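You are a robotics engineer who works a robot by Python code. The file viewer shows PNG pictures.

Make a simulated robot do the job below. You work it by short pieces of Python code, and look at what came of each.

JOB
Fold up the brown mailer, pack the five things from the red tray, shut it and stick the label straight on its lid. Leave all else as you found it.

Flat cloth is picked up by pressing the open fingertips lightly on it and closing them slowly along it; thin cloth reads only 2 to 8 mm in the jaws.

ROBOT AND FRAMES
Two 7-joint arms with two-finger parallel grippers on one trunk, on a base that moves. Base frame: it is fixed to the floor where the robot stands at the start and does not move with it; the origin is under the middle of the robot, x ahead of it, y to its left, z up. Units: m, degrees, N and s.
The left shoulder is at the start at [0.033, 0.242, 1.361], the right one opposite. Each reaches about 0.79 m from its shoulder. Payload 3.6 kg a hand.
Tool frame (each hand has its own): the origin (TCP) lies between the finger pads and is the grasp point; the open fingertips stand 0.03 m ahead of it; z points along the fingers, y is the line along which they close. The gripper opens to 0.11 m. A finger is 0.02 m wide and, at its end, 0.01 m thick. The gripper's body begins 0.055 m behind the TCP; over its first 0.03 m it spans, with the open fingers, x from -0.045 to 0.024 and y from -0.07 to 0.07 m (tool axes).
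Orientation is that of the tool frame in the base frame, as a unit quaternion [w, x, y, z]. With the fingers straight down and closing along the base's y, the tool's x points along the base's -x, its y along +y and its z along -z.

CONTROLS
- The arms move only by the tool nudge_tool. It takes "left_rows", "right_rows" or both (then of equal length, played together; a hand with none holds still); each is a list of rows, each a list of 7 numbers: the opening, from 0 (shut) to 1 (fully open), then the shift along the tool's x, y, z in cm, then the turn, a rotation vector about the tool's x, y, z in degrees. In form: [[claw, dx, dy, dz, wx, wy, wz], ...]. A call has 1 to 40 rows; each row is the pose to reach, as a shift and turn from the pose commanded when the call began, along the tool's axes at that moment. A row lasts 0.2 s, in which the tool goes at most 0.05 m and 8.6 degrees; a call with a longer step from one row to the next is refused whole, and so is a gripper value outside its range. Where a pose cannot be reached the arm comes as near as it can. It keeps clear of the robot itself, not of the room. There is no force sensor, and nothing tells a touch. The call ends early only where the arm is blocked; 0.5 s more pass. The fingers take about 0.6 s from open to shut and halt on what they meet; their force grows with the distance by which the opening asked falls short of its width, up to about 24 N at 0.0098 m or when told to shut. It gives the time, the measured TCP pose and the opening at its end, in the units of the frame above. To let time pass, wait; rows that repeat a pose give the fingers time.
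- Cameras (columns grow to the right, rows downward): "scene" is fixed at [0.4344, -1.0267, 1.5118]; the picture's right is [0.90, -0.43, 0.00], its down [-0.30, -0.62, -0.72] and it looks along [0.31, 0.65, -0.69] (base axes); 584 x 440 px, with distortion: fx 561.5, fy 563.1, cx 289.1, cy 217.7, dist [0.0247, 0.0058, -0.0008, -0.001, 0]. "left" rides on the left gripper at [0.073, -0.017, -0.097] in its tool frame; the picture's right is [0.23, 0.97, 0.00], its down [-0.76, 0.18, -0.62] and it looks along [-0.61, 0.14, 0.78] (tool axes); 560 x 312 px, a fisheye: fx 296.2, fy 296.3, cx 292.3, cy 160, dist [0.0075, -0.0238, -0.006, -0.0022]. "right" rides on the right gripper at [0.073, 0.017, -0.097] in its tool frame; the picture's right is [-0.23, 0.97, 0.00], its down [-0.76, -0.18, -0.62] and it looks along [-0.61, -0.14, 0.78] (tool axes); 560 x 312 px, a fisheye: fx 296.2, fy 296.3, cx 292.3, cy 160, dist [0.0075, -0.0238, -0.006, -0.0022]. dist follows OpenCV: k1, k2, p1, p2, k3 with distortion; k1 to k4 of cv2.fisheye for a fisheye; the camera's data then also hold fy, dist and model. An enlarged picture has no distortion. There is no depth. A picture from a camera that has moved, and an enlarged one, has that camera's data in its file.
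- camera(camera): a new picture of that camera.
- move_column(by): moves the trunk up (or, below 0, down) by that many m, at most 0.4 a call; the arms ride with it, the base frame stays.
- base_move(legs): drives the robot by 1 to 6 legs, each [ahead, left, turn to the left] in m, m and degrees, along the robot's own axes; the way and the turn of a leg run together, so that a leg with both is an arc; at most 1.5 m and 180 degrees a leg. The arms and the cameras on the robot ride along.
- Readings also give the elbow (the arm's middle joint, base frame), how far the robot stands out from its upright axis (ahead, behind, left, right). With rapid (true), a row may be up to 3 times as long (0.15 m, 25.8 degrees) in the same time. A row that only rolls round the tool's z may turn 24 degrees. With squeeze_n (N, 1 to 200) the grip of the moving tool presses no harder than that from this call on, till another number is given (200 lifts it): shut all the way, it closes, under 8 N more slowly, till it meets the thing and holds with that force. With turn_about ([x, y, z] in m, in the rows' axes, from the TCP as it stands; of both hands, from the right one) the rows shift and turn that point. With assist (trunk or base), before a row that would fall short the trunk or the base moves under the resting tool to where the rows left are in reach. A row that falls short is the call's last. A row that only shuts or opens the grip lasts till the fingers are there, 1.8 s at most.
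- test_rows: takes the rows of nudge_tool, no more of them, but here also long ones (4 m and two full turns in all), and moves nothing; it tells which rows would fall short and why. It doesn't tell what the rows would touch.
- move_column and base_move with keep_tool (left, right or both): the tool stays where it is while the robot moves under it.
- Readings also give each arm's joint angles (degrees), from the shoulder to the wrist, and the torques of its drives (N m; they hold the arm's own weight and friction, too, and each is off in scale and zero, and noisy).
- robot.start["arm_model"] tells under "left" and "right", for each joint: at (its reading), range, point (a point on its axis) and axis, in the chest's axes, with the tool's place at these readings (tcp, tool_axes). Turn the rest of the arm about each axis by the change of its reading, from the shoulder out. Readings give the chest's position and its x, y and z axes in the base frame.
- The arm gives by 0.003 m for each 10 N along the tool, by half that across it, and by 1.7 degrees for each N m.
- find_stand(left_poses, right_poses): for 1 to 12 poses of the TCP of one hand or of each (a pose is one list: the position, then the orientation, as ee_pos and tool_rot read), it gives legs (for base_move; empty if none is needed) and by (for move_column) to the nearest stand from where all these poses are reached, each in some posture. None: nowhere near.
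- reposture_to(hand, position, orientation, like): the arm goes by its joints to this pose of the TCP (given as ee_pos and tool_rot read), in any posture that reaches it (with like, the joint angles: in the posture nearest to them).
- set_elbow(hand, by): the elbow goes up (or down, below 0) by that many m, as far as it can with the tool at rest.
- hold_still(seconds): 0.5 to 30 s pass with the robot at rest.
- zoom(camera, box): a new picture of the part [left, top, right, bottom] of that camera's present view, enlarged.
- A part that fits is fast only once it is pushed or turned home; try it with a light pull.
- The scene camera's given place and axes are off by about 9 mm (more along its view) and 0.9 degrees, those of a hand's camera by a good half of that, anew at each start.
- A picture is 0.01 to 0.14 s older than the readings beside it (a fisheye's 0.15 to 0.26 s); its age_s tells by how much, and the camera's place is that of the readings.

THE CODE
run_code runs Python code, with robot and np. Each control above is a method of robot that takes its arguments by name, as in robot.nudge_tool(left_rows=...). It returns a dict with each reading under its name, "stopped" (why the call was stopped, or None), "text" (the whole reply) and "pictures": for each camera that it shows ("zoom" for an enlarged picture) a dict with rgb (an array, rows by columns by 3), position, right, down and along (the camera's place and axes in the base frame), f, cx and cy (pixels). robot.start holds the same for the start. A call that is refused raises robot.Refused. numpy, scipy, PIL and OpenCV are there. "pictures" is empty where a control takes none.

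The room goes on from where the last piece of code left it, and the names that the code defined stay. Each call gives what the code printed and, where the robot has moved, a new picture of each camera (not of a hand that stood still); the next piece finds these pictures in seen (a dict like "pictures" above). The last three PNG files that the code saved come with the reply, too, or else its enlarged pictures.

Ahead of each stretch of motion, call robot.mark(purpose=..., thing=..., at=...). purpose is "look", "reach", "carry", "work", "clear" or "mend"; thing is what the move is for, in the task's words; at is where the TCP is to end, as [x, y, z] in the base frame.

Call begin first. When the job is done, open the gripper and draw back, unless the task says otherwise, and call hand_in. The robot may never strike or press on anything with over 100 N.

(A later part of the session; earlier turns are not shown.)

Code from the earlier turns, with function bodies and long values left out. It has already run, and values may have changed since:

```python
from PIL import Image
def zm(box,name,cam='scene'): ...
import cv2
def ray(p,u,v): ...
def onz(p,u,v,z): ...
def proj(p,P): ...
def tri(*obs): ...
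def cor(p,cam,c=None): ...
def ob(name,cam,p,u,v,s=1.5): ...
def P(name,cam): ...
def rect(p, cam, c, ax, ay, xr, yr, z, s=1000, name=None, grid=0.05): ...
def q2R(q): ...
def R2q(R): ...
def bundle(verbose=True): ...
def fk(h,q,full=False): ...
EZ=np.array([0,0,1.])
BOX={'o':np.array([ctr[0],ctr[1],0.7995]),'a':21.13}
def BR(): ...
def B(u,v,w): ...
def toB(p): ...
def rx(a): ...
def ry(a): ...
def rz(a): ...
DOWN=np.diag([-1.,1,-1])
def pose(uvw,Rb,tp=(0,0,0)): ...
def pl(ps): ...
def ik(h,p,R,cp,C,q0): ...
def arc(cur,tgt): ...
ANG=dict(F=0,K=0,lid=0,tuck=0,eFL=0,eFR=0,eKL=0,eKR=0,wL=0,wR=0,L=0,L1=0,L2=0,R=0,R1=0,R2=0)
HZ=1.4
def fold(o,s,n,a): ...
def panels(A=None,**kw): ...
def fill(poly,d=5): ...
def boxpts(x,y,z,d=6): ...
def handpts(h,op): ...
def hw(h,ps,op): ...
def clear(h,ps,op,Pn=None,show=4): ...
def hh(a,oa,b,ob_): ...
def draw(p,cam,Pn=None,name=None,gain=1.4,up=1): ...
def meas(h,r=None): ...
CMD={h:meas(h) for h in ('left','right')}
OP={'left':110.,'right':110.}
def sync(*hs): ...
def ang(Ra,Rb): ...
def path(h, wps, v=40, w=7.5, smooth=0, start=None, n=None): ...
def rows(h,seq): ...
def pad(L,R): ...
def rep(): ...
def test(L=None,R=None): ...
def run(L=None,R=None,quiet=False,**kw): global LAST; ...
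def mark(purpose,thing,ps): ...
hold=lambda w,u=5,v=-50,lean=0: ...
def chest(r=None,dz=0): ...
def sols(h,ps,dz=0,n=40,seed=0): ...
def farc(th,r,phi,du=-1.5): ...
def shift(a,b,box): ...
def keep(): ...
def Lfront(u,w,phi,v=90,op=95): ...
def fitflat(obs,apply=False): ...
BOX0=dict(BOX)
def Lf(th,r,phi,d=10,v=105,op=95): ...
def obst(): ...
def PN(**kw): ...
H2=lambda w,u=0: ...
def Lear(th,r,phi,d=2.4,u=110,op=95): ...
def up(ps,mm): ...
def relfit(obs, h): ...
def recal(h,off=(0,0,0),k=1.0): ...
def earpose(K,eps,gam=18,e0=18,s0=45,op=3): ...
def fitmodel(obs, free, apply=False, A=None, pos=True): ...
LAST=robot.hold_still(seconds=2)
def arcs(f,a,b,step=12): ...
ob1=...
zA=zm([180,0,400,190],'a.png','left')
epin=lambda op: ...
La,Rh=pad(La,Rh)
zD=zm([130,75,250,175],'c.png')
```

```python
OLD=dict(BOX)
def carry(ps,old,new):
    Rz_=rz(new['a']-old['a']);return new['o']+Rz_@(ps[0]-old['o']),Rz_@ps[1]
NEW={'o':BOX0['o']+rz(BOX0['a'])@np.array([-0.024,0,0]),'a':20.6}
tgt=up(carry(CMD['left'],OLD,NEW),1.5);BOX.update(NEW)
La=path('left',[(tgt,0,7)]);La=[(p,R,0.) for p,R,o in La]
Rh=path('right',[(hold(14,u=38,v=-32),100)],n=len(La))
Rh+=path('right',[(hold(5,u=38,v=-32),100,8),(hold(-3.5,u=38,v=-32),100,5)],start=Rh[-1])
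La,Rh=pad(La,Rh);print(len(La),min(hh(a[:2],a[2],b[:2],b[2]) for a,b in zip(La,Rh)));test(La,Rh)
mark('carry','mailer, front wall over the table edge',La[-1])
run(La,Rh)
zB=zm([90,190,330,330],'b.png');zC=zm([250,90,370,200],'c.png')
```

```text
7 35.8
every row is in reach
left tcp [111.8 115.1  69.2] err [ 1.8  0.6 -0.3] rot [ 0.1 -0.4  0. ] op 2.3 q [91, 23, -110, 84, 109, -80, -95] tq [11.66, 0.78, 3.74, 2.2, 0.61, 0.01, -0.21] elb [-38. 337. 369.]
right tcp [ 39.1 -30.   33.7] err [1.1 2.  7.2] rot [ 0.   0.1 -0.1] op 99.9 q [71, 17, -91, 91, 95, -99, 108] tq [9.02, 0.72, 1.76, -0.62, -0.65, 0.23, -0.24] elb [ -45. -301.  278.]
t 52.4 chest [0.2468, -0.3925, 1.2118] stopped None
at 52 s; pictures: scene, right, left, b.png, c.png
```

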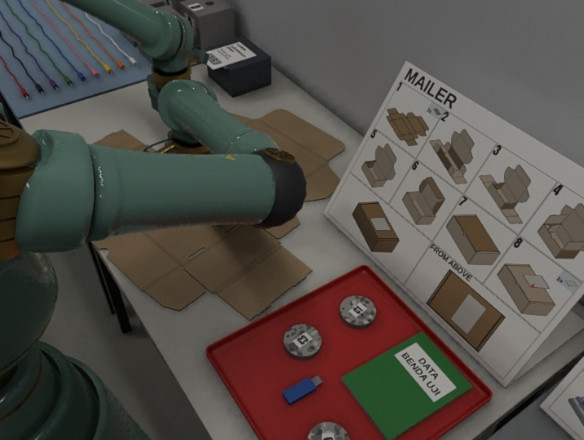

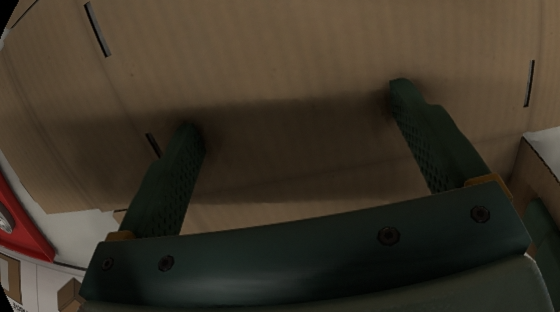

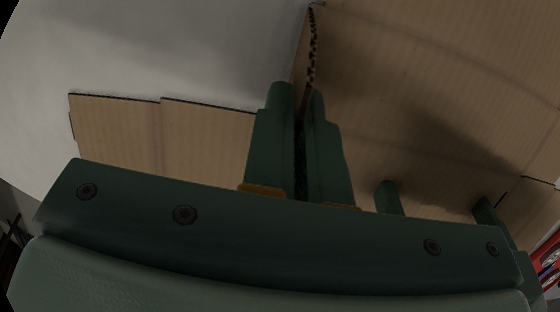

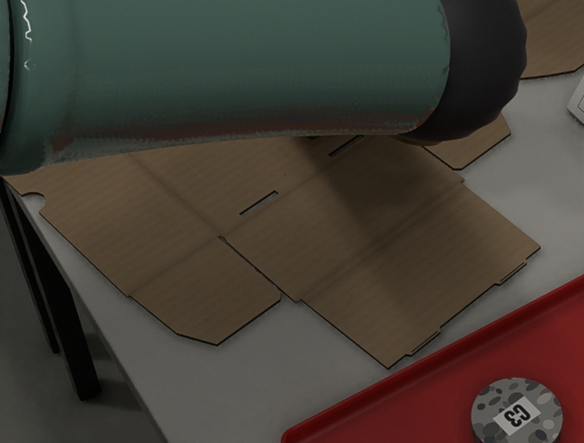

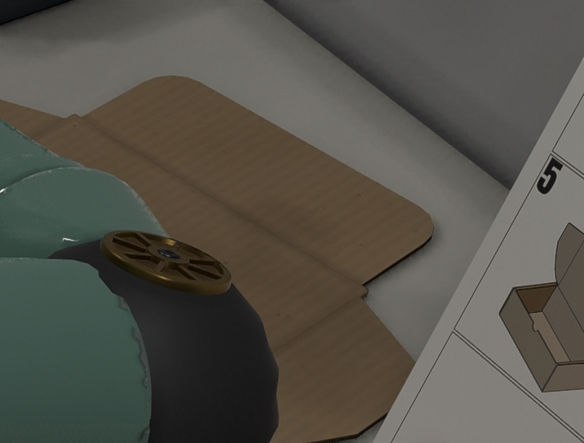

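```python
ANG['eKL']=87
fitflat([('RIf',zB,'scene',389,367),('RIb',zB,'scene',540,247),('ROf',zB,'scene',297,301),('FtR',zB,'scene',127,295),('FRa',zB,'scene',217,343),('lFL',zC,'scene',75,114),('lFR',zC,'scene',366,289),('ROb',zB,'scene',465,179)],True)
print(BOX);TE=[np.array([0.4091,-0.2052,0.799]),np.array([0.4091+0.153*0.3,-0.2052-0.988*0.3,0.799])];a,b=toB(TE[0]),toB(TE[1]);print([round(float(a[0]+(b[0]-a[0])*(v-a[1])/(b[1]-a[1])),1) for v in (277,100,80,0,-277)])
def Lf(th,r,phi,d=12,v=95,op=95):
    t=np.radians(th);return pose((-77.5-r*np.cos(t),v,1.4+r*np.sin(t)),ry(-phi)@rz(-90)@DOWN,(0,-op/2,30-d))
Rv=rz(180)@DOWN
La=[(*CMD['left'],25.)]+path('left',[(pose((55,118,45),Rv,(0,0,30)),30,30),(pose((-40,140,45),rz(-135)@DOWN,(0,0,30)),70),(up(Lf(0,86,8),35),95),(Lf(0,85,10),95,15)],w=8,smooth=0.8,start=(*CMD['left'],25.));La+=[La[-1]]
Lb=path('left',[(Lf(0,73,10),95,5)]+[(Lf(th,r,ph),95,10) for th,r,ph in ((8,73,11),(16,72.8,13),(25,72.5,17),(35,72,22))],start=La[-1])
Lb+=path('left',[(Lf(th,r,ph,d,op=op),op,14) for th,r,ph,d,op in ((45,68,24,9,90),(60,60,24,4,80),(75,54,22,0,65),(90,52,20,0,50),(110,52,20,0,45),(130,52,18,0,45),(150,52,15,0,45),(172,52,10,0,45))],start=Lb[-1])
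print(len(La),len(Lb),[hh(a[:2],a[2],CMD['right'],100) for a in (La+Lb)[::2]],[clear('left',a[:2],a[2],PN(),1) for a in La[::2]]);t=test(La+Lb)
```

```text
shift [3.  0.5] turn 0.07 res [[-0.2, -0.7], [-1.4, -0.7], [-0.2, -0.9], [-0.1, 0.7], [0.0, 0.1], [1.6, 1.0], [0.3, 1.5], [-0.1, -1.0]]
{'o': array([ 0.5754, -0.2645,  0.7992]), 'a': np.float64(20.665890462053962)}
[-100.4, -137.6, -141.8, -158.6, -216.8]
18 17 [35.9, 30.5, 34.4, 44.2, 57.7, 60.9, 51.7, 50.6, 53.5, 51.0, 47.4, 47.1, 48.4, 46.9, 43.4, 43.4, 28.0, 22.5] [[(6.7, 'f-', 'eKL')], [(19.1, 'f+', 'eKL')], [(42.2, 'f+', 'base')], [(42.2, 'f+', 'base')], [(40.8, 'f-', 'L')], [(34.1, 'f-', 'eFL')], [(26.6, 'f-', 'F')], [(16.7, 'f-', 'F')], [(-12.2, 'f-', 'table')]]
every row is in reach
at 52 s; pictures: scene
```

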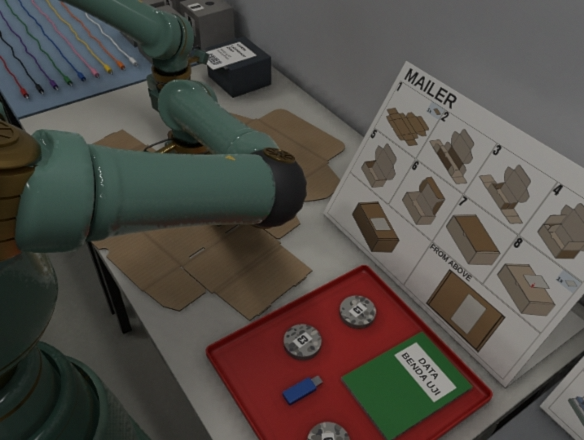

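```python
mark('reach','front wall of the mailer',La[-1])
run(La)
zA=zm([130,20,300,190],'a.png','left');zD=zm([120,85,240,185],'c.png');draw(zA,'left',name='a.png');draw(zD,'scene',name='c.png');
```

```text
left tcp [-118.    94.2   25.3] err [ 0.8 -0.8 -2.1] rot [-0.1  0.2  0.3] op 94.9 q [86, 22, -125, 130, 71, -88, 56] tq [8.56, 1.25, 3.72, 3.68, -0.28, 0.15, -0.15] elb [-47. 340. 334.]
right tcp [ 36.1 -30.4  33.7] err [1.2 2.1 7.2] rot [ 0.   0.1 -0.1] op 99.9 q [71, 17, -91, 91, 95, -99, 108] tq [8.82, 0.25, 2.02, -0.22, -0.62, 0.22, -0.04] elb [ -50. -305.  275.]
t 56.7 chest [0.2464, -0.3922, 1.211] stopped None
at 57 s; pictures: scene, left, a.png, c.png
```

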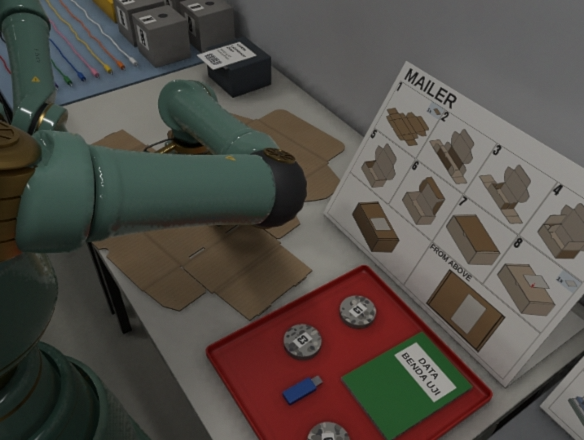

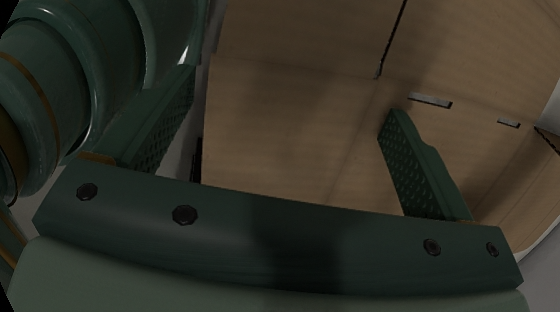

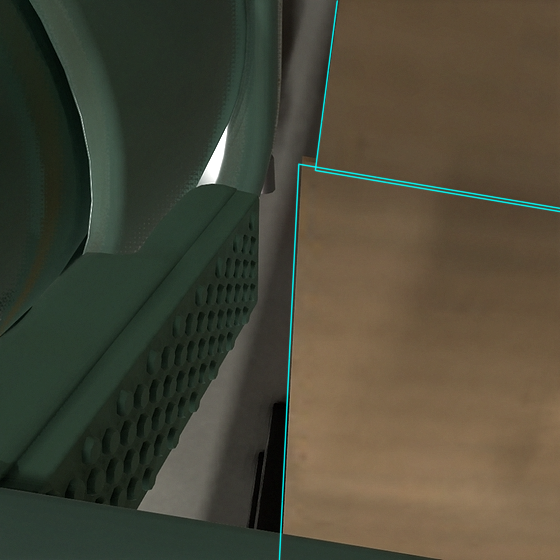

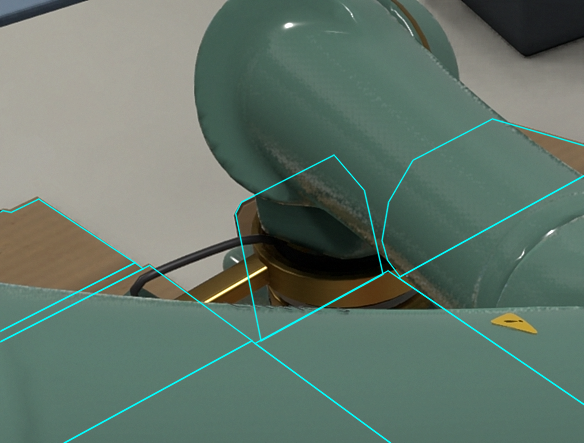

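```python
Lb=path('left',[(Lf(0,72.8,10),95,5)]+[(Lf(th,r,ph),95,8) for th,r,ph in ((8,72.5,11),(16,72,13),(25,71.3,17),(35,70.5,22))]);Lb+=[Lb[-1]]
mark('work','front wall of the mailer',Lf(172,52,10,0,op=45))
run(Lb);
```

```text
left tcp [-100.6   96.2   75.6] err [-2.6  1.2 -0.7] rot [ 0.2  0.8 -0.5] op 96.3 q [92, 20, -125, 138, 71, -100, 69] tq [11.24, 1.46, 5.25, 1.28, -2.14, -1.01, -0.04] elb [-40. 328. 366.]
right tcp [ 36.2 -31.6  33.4] err [1.3 0.9 6.9] rot [-0.  -0.2 -0.6] op 100.0 q [71, 17, -91, 91, 95, -99, 108] tq [6.64, -1.38, 0.46, 0.78, 0.76, 0.3, -0.19] elb [ -50. -305.  275.]
t 59.0 chest [0.2464, -0.3917, 1.211] stopped None
at 59 s; pictures: scene, left
```

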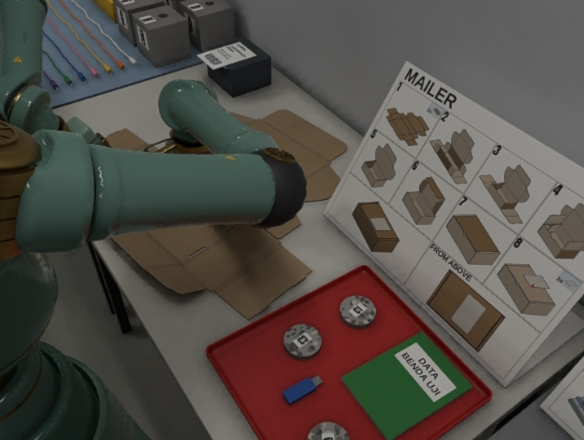

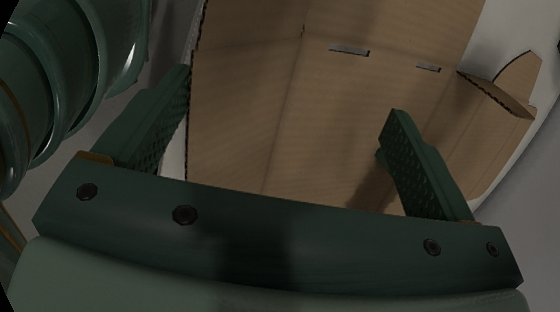

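```python
zA=zm([140,20,280,190],'a.png','left');zB=zm([400,30,560,160],'b.png','left');zC=zm([90,190,330,330],'c.png')
```

```text
at 59 s; pictures: a.png, b.png, c.png
```

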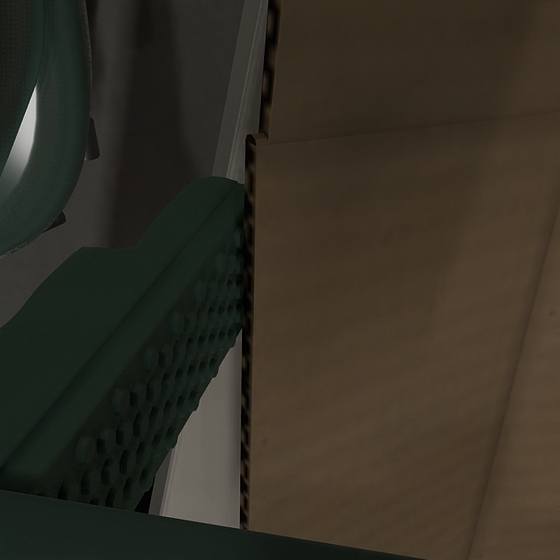

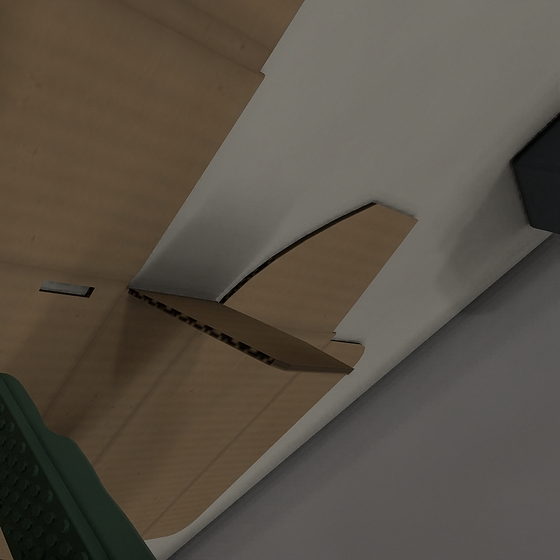

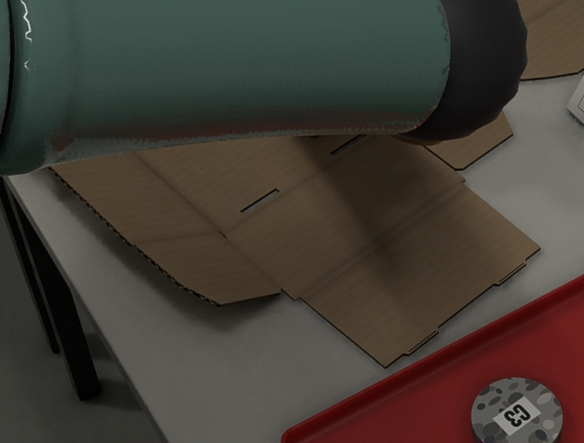

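```python
x=fitmodel([(None,(-70.6,-277.6,2.8),zC,'scene',386,365),(None,(70.6,-277.6,2.8),zC,'scene',540,248),(None,(77.8,196.4,2.8),zB,'left',265,74),(None,(56.3,110.5,2.8),zB,'left',89,297),(None,(272.8,176.1,2.8),zB,'left',416,219),
('F',1,zA,'left',251,139),('F',2,zC,'scene',131,246),('eFR',3,zC,'scene',219,304),('eKL',3,zB,'left',353,371),('eKL',2,zB,'left',289,370)],['F','eKL','eFR'],A=dict(ANG,F=30))
p,R=meas('left');e=panels(F=x[3])['F'][1]+[x[0],x[1],0];print('edge in tool',R.T@(B(*e)-p)*1000)
```

```text
shift [ 5.84  0.16 -1.39] {'F': 29.2, 'eKL': 88.4, 'eFR': 0.9} res mm [-0.4  0.2  0.9 -0.5 -0.6  1.1  0.6 -1.6 -0.8 -0.7  1.1 -1.6  0.   0.1  1.2  0.4 -2.5 -0.6 -0.3 -2.2]
edge in tool [ 18.5368 -48.6347  20.7915]
at 59 s; pictures: none, as the robot has not moved
```

```python
Lb=path('left',[(Lf(th,r,ph,d,op=op),op,11) for th,r,ph,d,op in ((46,71.5,25,12,95),(56,70.5,26,11,90),(63,64,26,9,85))]);Lb+=[Lb[-1]]*2
run(Lb)
zA=zm([140,20,280,190],'a.png','left');zC=zm([90,190,330,330],'c.png')
```

```text
left tcp [-76.7  92.8  94.4] err [ 0.8 -2.2 -1.5] rot [ 0.2  0.7 -0.1] op 86.0 q [95, 21, -124, 138, 72, -102, 69] tq [10.49, 0.9, 4.12, 1.61, -1.31, -0.88, -0.07] elb [-38. 329. 381.]
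right tcp [ 36.2 -31.6  33.4] err [1.3 0.9 6.9] rot [ 0.1 -0.2 -0.3] op 100.1 q [71, 17, -91, 91, 95, -99, 108] tq [6.5, -0.56, 0.57, 0.88, 0.74, 0.25, -0.13] elb [ -50. -305.  275.]
t 60.2 chest [0.2467, -0.3919, 1.211] stopped None
at 60 s; pictures: scene, left, a.png, c.png
```

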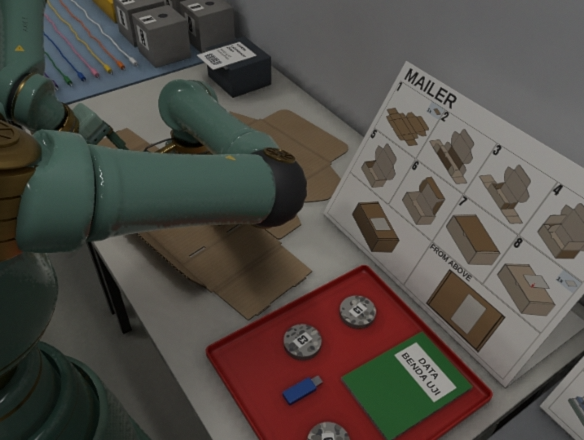

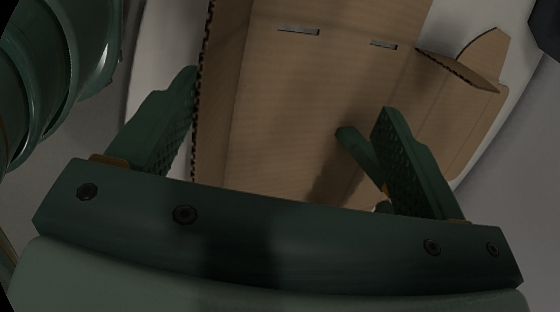

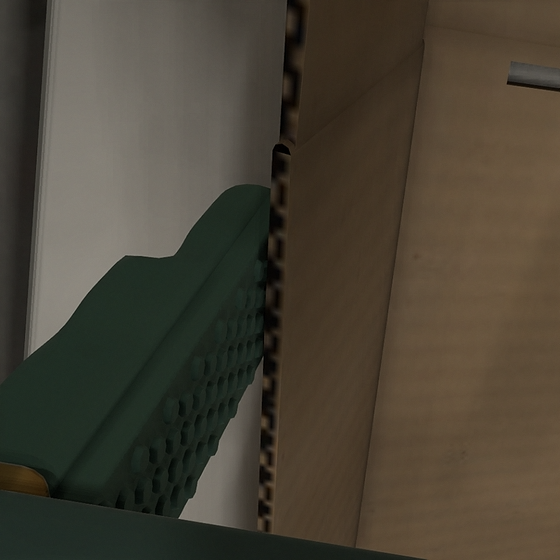

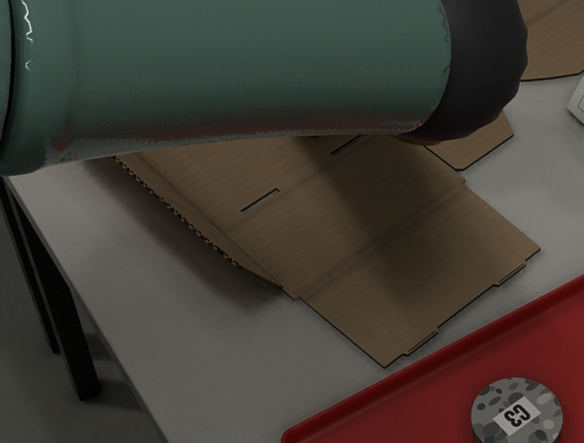

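```python
LOG=[]
_rep=rep
def rep():
    LOG.append({k:v for k,v in LAST.items() if k not in('pictures','text')});_rep()
Lb=path('left',[(Lf(th,r,ph,d,op=op),op,15) for th,r,ph,d,op in ((76,61,24,0,68),(90,61,22,0,52),(105,61,20,0,45),(120,61,19,0,45),(135,61,18,0,45),(150,61,15,0,45),(163,61,12,0,45))]+[(Lf(175.5,61,9,0,op=45),45,8)]);Lb+=[Lb[-1]]*2
print([hh(a[:2],a[2],CMD['right'],100) for a in Lb[-5:]],clear('left',Lb[-1][:2],45,PN(F=172)));t=test(Lb)
if 'every' in t['text']:
    run(Lb);zC=zm([90,190,330,330],'c.png')
```

```text
[22.5, 22.6, 22.6, 22.6, 22.6] [(-0.3, 'f-', 'F'), (1.8, 'f-', 'base'), (4.6, 'f-', 'table'), (8.1, 'f-', 'eFL')]
every row is in reach
STOPPED time: 62.5
left_ee_pos: [0.5382, -0.1778, 0.863]
left_tool_rot: [0.039, 0.571, 0.818, 0.049]
left_opening: 0.0458
left_joint angles: [93.5, 26.0, -116.8, 114.7, 88.1, -77.9, 26.9]
left_joint torques: [9.25, 1.37, 3.1, 0.79, -0.44, 0.03, -0.08]
left_elbow: [0.4073, 0.0528, 1.1781]
right_ee_pos: [0.6223, -0.2802, 0.8335]
right_tool_rot: [0.007, -0.177, 0.984, 0.001]
right_opening: 0.1001
right_joint angles: [71.6, 16.6, -91.3, 91.3, 94.4, -98.6, 108.0]
right_joint torques: [11.8, -1.35, 4.81, 1.73, 0.42, 0.16, 0.11]
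right_elbow: [0.6328, -0.5659, 1.0734]
left joints allow a turn about the tool's z of: [200.0, -140.0]
trunk travel left (down, up): [-0.325, 0.438]
robot x, y, heading: [0.2049, -0.4034, 21.6]
stands out: [0.487, 0.281, 0.425, 0.361]
chest position: [0.2466, -0.392, 1.21]
chest axes: [[0.923, 0.3633, -0.1265], [-0.3663, 0.9305, -0.0001], [0.1177, 0.0464, 0.992]]
stopped in row 10 (left hand): the arm was blocked; the commanded pose is now the measured one
left tcp [-4.2 94.2 63.8] err [-5.  -0.8 24.5] rot [-0.4  1.8 -0.5] op 45.8 q [94, 26, -117, 115, 88, -78, 27] tq [9.25, 1.37, 3.1, 0.79, -0.44, 0.03, -0.08] elb [-45. 356. 379.]
right tcp [ 38.4 -31.3  34.3] err [3.4 1.3 7.8] rot [-0.  -0.8 -0.2] op 100.1 q [72, 17, -91, 91, 94, -99, 108] tq [11.8, -1.35, 4.81, 1.73, 0.42, 0.16, 0.11] elb [ -53. -302.  274.]
t 62.5 chest [0.2466, -0.392, 1.21] stopped stopped in row 10 (left hand): the arm was blocked; the commanded pose is now the measured one
at 63 s; pictures: scene, left, c.png
```

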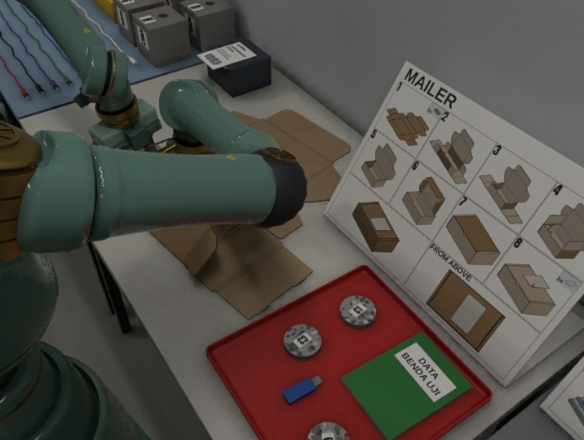

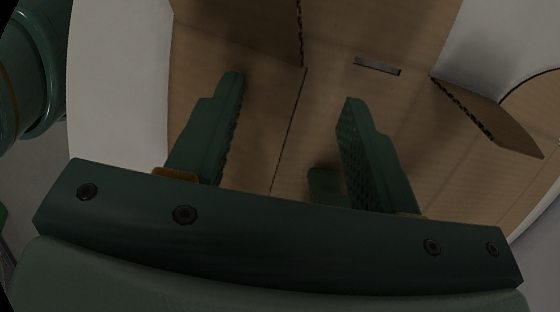

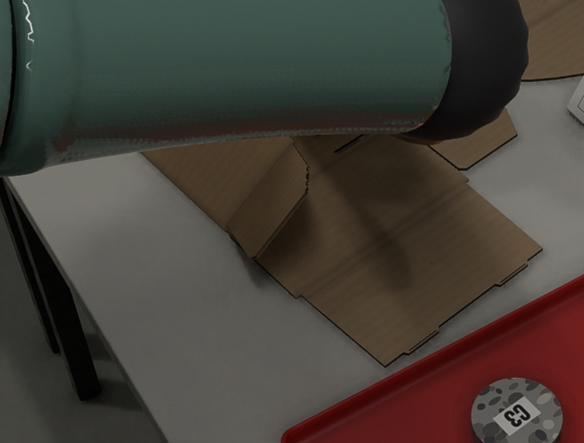

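```python
sync('left');OP['left']=45.
pr3=robot.camera(camera='right')['pictures']['right'];Image.fromarray(cv2.resize(np.clip(pr3['rgb']*1.5,0,255).astype(np.uint8),None,fx=2,fy=2)).save('a.png')
zC=zm([145,215,265,305],'c.png');draw(zC,'scene',panels(F=150),name='c.png',gain=1.8)
draw(seen['left'],'left',panels(F=150),name='b.png',up=2);print(len(Lb))
```

```text
11
at 63 s; pictures: a.png, c.png, b.png
```

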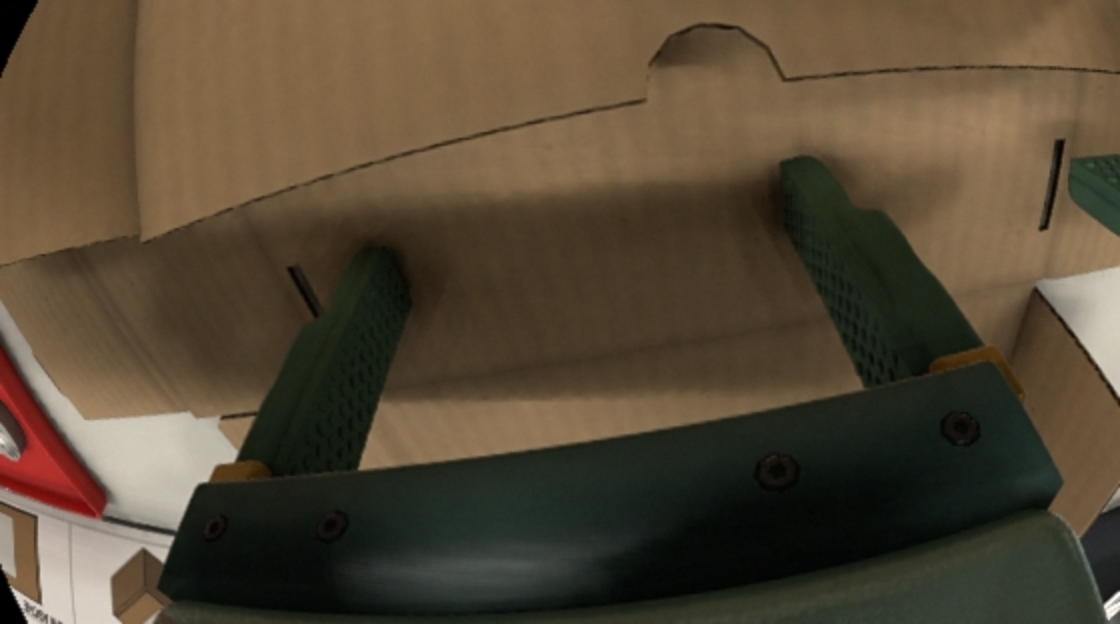

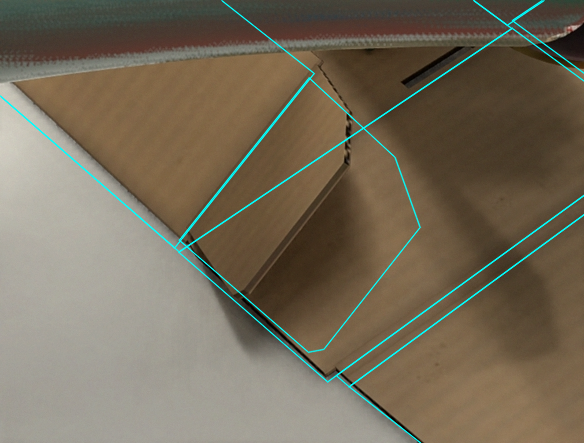

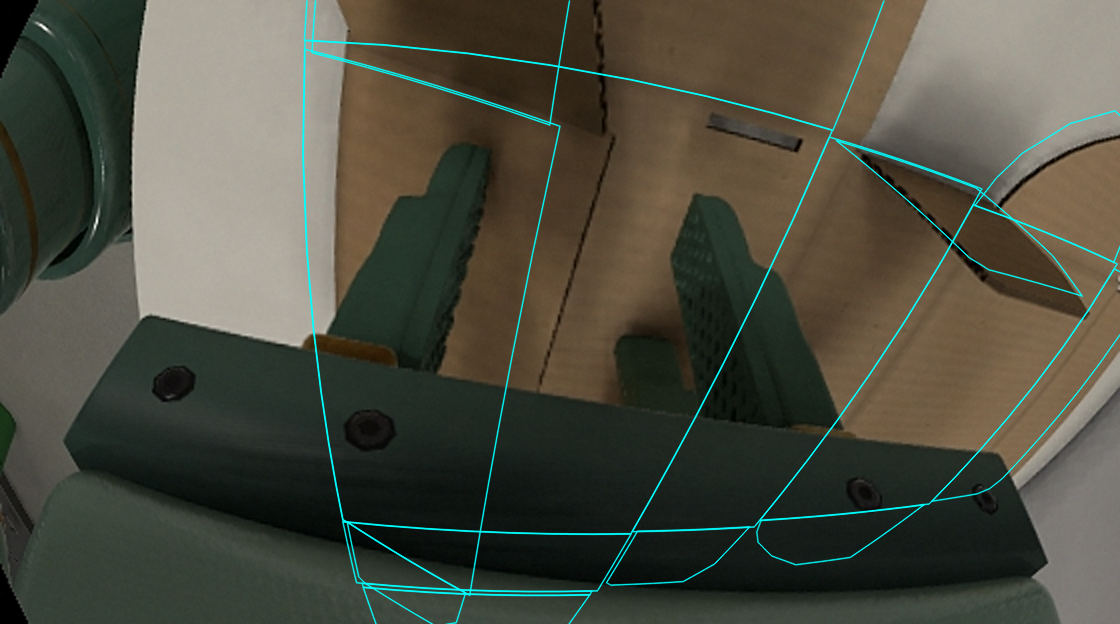

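```python
sync('right')
Lb=path('left',[(Lf(th,r,ph,d,op=45),45,16) for th,r,ph,d in ((130,63,13,0),(110,62,14,0),(90,60,15,0),(68,58,15,0))]);Lb+=[Lb[-1]]*2
Rh=path('right',[(up(CMD['right'],-4.5),100,3)])
mark('clear','front wall of the mailer',Lb[-1])
run(Lb,Rh)
zC=zm([110,190,270,310],'c.png');zA=zm([120,0,420,200],'a.png','left')
```

```text
left tcp [-86.5  93.8  85.2] err [-1.2 -1.2 -4.8] rot [ 0.  -0.5  0.5] op 45.8 q [95, 23, -122, 135, 77, -92, 59] tq [9.2, 1.26, 4.22, 3.14, -0.34, -0.02, -0.07] elb [-43. 341. 382.]
right tcp [ 38.4 -31.3  34.1] err [0.  0.  4.3] rot [ 0.  0. -0.] op 100.1 q [72, 17, -91, 91, 94, -98, 108] tq [7.78, -1.31, 1.95, 1.09, 0.36, 0.56, -0.01] elb [ -53. -302.  274.]
t 64.9 chest [0.2472, -0.392, 1.2098] stopped None
at 65 s; pictures: scene, left, c.png, a.png
```

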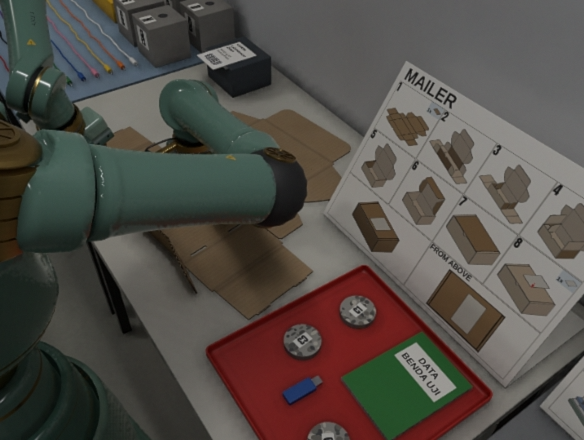

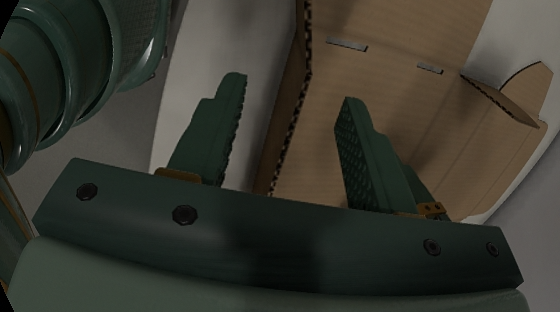

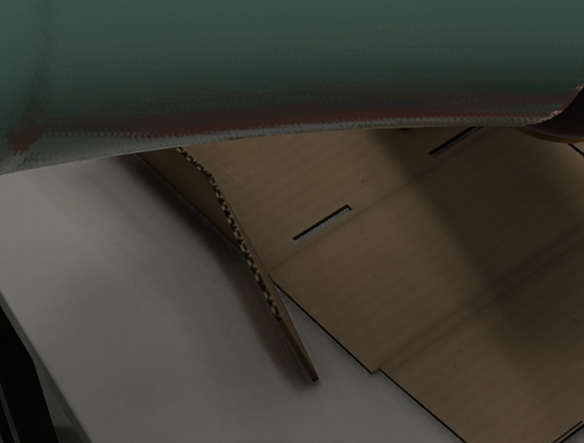

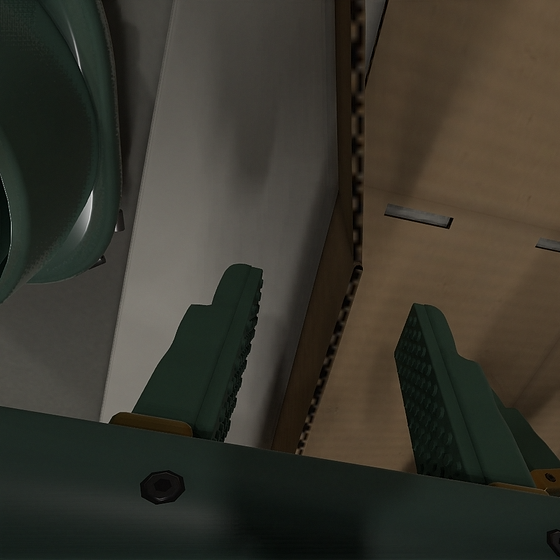

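```python
sync('left')
zB=zm([400,30,560,160],'b.png','left');zD=zm([200,190,330,330],'c.png');pr3=robot.camera(camera='right')['pictures']['right'];Image.fromarray(cv2.resize(np.clip(pr3['rgb']*1.5,0,255).astype(np.uint8),None,fx=2,fy=2)).save('a.png')
```

```text
at 65 s; pictures: b.png, c.png, a.png
```

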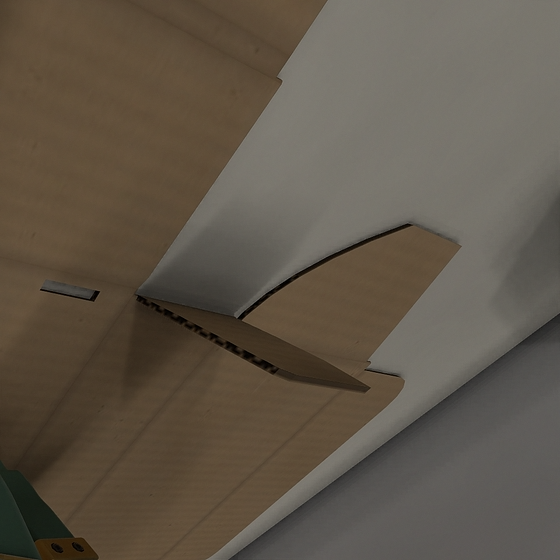

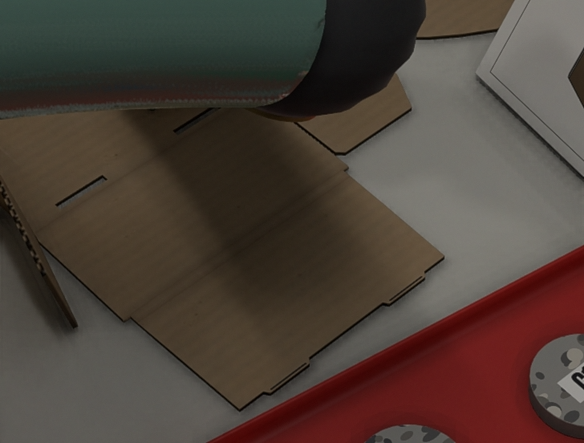

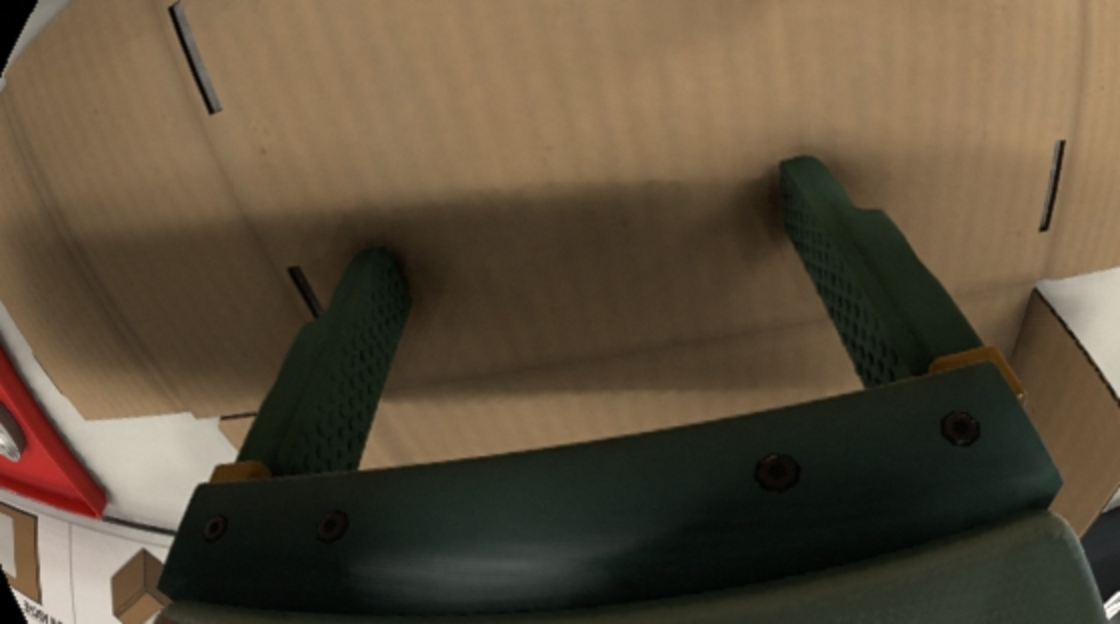

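```python
x=fitmodel([(None,(-70.6,-277.6,2.8),zD,'scene',239,408),(None,(70.6,-277.6,2.8),zD,'scene',444,257),(None,(-77.8,-196.4,2.8),zD,'scene',123,319),(None,(77.8,-196.4,2.8),zD,'scene',349,168),(None,(77.8,196.4,2.8),zB,'left',283,79),(None,(56.3,110.5,2.8),zB,'left',95,301),(None,(272.8,176.1,2.8),zB,'left',461,245),(None,(-25.3,110.5,2.8),zA,'left',450,228),(None,(-56.3,110.5,2.8),zA,'left',384,214),(None,(56.3,110.5,2.8),pr3,'right',520,115.5),(None,(-25.3,-110.5,2.8),pr3,'right',110.5,55.5),
('F',1,zA,'left',358,268),('F',2,zC,'scene',213,178),('eFR',3,zC,'scene',279,320),('eFR',1,zC,'scene',315,378),('eKL',3,zB,'left',369,391),('eKL',2,zB,'left',291,379)],['F','eKL','eFR'],True,A=dict(ANG,F=85,eFR=-10))
for e in (-5,-15,-25): print(e,proj(cor(zA,'left'),[B(*p_) for p_ in panels(eFL=e)['eFL'][[5,4]]]))
ANG['eFL']=-15;draw(zA,'left',name='a.png');draw(zC,'scene',name='b.png');print(BOX)
```

```text
shift [ 8.67 -0.49 -1.94] {'F': 77.3, 'eKL': 88.4, 'eFR': -17.2} res mm [ 0.6  0.   0.3 -0.5  0.8 -0.  -0.1 -0.9 -1.3  1.2 -0.6 -1.1 -0.5 -0.1 -0.8 -1.2  0.5 -1.  -0.8  0.8  1.3 -0.4  0.1 -0.8 -0.9 -1.2  0.8  0.5 -0.5  0.1 -1.6
 -0.3  1.2 -0.4]
-5 [[356.8351 263.3969]
 [408.5314  20.8569]]
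-15 [[356.8351 263.3969]
 [366.1501  15.3624]]
-25 [[356.8351 263.3969]
 [322.9886  19.8354]]
{'o': array([ 0.5836, -0.2619,  0.7992]), 'a': np.float64(18.722146107214765)}
at 65 s; pictures: a.png, b.png
```

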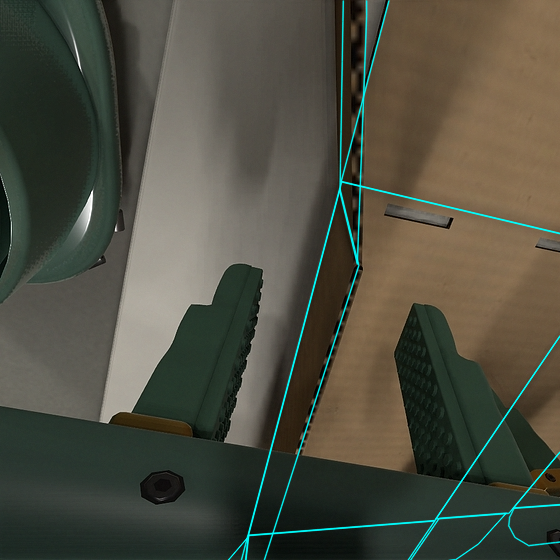

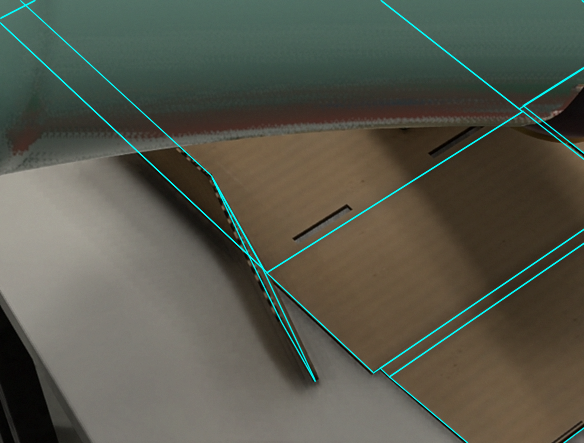

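```python
def wallpose(sd,n_,v_,s_,op,F=None,tp=None):
    # hand parallel to the front wall; (n_,v_) is the inner finger's pad, tip at height s_ along the wall
    F=ANG['F'] if F is None else F;o,s,n=fold(np.array([-77.5,0,HZ]),np.array([-1.,0,0]),EZ,F);V=np.array([0,1.,0])
    x=sd*V;z=-s;y=np.cross(z,x);sg=float(np.sign(y@n))
    return pose(o+n_*n+sd*v_*V+s_*s,np.stack([x,y,z],1),(0,sg*op/2,30))
def earsweep(sd,eps,r=48,gap=0):
    e=np.radians(eps);h=1.5+gap+7*abs(np.cos(e))+10*abs(np.sin(e))
    n_=r*np.sin(e)-h*np.cos(e)-7;v_=114.5+r*np.cos(e)+h*np.sin(e)
    op=float(np.clip(n_+14,12,75));return n_,v_,op
def earfold(h,sd,first):
    n0,v0,o0=earsweep(sd,ANG['eF'+('L' if sd>0 else 'R')],gap=9)
    wp=first+[(wallpose(sd,n0,v0,86,o0),o0,25),(wallpose(sd,n0,v0,32,o0),o0,25)]
    for e in range(-5,166,17):
        n_,v_,op=earsweep(sd,e);wp.append((wallpose(sd,n_,v_,28,op),op,16))
    wp.append((wallpose(sd,8.5,68,28,11),11,8))
    S=path(h,wp,smooth=0.5);S+=[(*S[-1][:2],3.)]*2
    return S
La=earfold('left',1,[(wallpose(1,18,105,88,40),40,25)])
print(len(La),[hh(a[:2],a[2],CMD['right'],100) for a in La[::2]]);print([clear('left',a[:2],a[2],PN(),1) for a in La[:9]]);t=test(La)
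```

```text
18 [53.5, 92.3, 114.7, 111.9, 110.3, 85.3, 54.4, 25.4, 16.6]
[[(17.6, 'f+', 'F')], [(11.3, 'f+', 'F')], [(12.3, 'f+', 'eFL')], [(16.0, 'f+', 'eFL')], [(13.0, 'f+', 'eFL')], [(8.8, 'f+', 'eFL')], [(0.3, 'f+', 'eFL')], [(-0.8, 'f+', 'eFL')], [(-0.7, 'f-', 'eFL')]]
left hand would fall short: row 3, 4, 5 (row 3: joint 4 at its end (1 is at the shoulder); short by 0.013 m and 0.0 degrees; another posture of the arm reaches the last pose; with assist the robot looks for a place from which the rows are in reach)
at 65 s; pictures: scene
```

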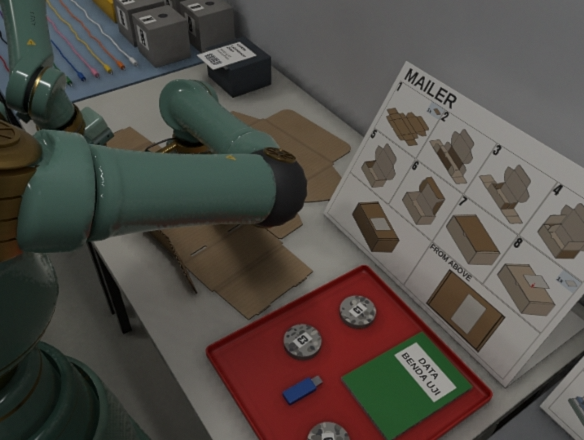

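```python
def wallpose(sd,n_,v_,s_,op,lean=None):
    F=ANG['F'];o,s,n=fold(np.array([-77.5,0,HZ]),np.array([-1.,0,0]),EZ,F);V=np.array([0,1.,0])
    s2=s if lean is None else fold(o,np.array([-1.,0,0]),EZ,90-lean)[1]
    x=sd*V;z=-s2;y=np.cross(z,x);sg=float(np.sign(y@n))
    return pose(o+n_*n+sd*v_*V+s_*s,np.stack([x,y,z],1),(0,sg*op/2,30))
def earfold(h,sd,first):
    n0,v0,o0=earsweep(sd,ANG['eF'+('L' if sd>0 else 'R')],gap=8)
    wp=first+[(wallpose(sd,n0,v0,86,o0,0),o0,25),(wallpose(sd,n0-9,v0,36,o0,3),o0,25)]
    for e in range(-5,166,17):
        n_,v_,op=earsweep(sd,e);wp.append((wallpose(sd,n_,v_,28,op,float(np.interp(e,[0,60],[6,90-ANG['F']]))),op,16))
    wp.append((wallpose(sd,8.5,68,28,11),11,8))
    S=path(h,wp,smooth=0.5);S+=[(*S[-1][:2],3.)]*2
    return S
La=earfold('left',1,[(wallpose(1,18,105,88,40,5),40,25)])
print(len(La),[hh(a[:2],a[2],CMD['right'],100) for a in La[::2]]);print([clear('left',a[:2],a[2],PN(),1) for a in La[:9]]);t=test(La)
if 'every' in t['text']:
    mark('work','front left ear of the mailer',La[-1]);run(La,squeeze_n=10)
```

```text
18 [51.9, 86.3, 109.3, 109.7, 110.8, 86.1, 54.9, 25.5, 16.6]
[[(17.9, 'f+', 'F')], [(11.9, 'f+', 'F')], [(10.0, 'f+', 'eFL')], [(14.2, 'f+', 'eFL')], [(14.9, 'f+', 'eFL')], [(10.1, 'f+', 'eFL')], [(-0.2, 'f+', 'eFL')], [(-0.5, 'f+', 'eFL')], [(-1.0, 'f-', 'eFL')]]
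every row is in reach
left tcp [-86.1  67.8  59.7] err [ 1.3 -0.2  1.1] rot [ 0.1 -0.5 -0.1] op 10.7 q [90, 20, -119, 127, 77, -90, 51] tq [9.37, 0.74, 4.3, 3.57, -0.33, 0.12, -0.19] elb [-61. 324. 354.]
right tcp [ 30.7 -29.6  34.1] err [-0.1  0.1  4.3] rot [ 0.  0. -0.] op 100.1 q [72, 17, -91, 91, 94, -98, 108] tq [7.79, -1.65, 1.52, 0.63, 0.36, 0.47, -0.03] elb [ -51. -304.  274.]
t 70.6 chest [0.2472, -0.3919, 1.2098] stopped None
at 71 s; pictures: scene, left
```

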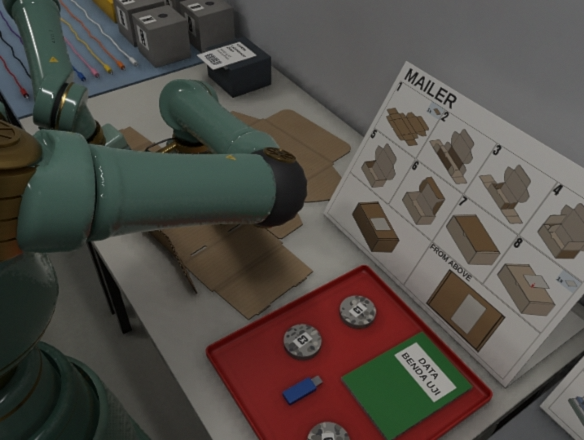

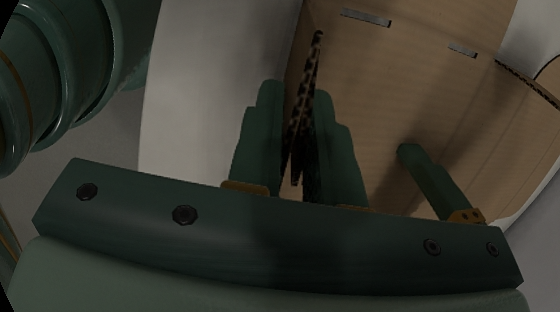

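```python
ANG['eFL']=85
def side(sd,th,r,phi,d=1.9,u=10,op=95,c=199.8):
    t=np.radians(th);return pose((u,sd*(c+r*np.cos(t)),1.4+r*np.sin(t)),rx(-sd*phi)@DOWN,(0,sd*op/2,30-d))
La=path('left',[(wallpose(1,22,70,34,34),34,25),(wallpose(1,26,85,100,40,5),40,30),(pose((-35,185,100),rz(-50)@DOWN,(0,0,30)),70),(up(side(1,0,85,3.5),32),95),(up(side(1,0,84,3.5),8),95,14),(side(1,0,84,3.5,d=1.4),95,5)],w=8,smooth=0.6);La+=[La[-1]]*2
Rh=path('right',[(up(CMD['right'],-2),100,1)])
print(len(La),[hh(a[:2],a[2],CMD['right'],100) for a in La[::2]]);print([clear('left',a[:2],a[2],PN(),1) for a in La[3::2]]);t=test(La)
if 'every' in t['text']:
    mark('reach','left side flap of the mailer',La[-1]);run(La,Rh,squeeze_n=200)
    zA=zm([290,10,470,190],'a.png','left');draw(zA,'left',name='b.png');zB=zm([60,0,260,190],'c.png','left')
```

```text
20 [19.8, 44.0, 73.8, 100.4, 120.9, 121.8, 131.2, 141.2, 141.2, 141.2]
[[(24.0, 'f+', 'eFL')], [(22.7, 'f-', 'F')], [(32.3, 'f-', 'eFL')], [(33.8, 'f-', 'eFL')], [(39.5, 'f-', 'eFL')], [(36.6, 'f+', 'L2')], [(12.8, 'f+', 'L2')], [(-0.6, 'f+', 'table')], [(-0.6, 'f+', 'table')]]
every row is in reach
left tcp [ 11.5 239.7  33.4] err [1.5 1.5 0.6] rot [ 0.2 -0.2 -0.1] op 94.3 q [91, 48, -117, 106, 96, -68, 78] tq [10.77, 2.23, 4.71, 1.91, -0.15, 0.04, -0.07] elb [-137.  452.  372.]
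right tcp [ 30.5 -29.6  34. ] err [-0.3  0.2  6.2] rot [0.1 0.1 0. ] op 100.1 q [72, 17, -91, 91, 94, -98, 108] tq [7.08, -0.48, 0.31, 0.14, 0.01, 0.19, -0.11] elb [ -51. -304.  274.]
t 74.7 chest [0.2474, -0.3925, 1.2124] stopped None
at 75 s; pictures: scene, left, a.png, b.png, c.png
```

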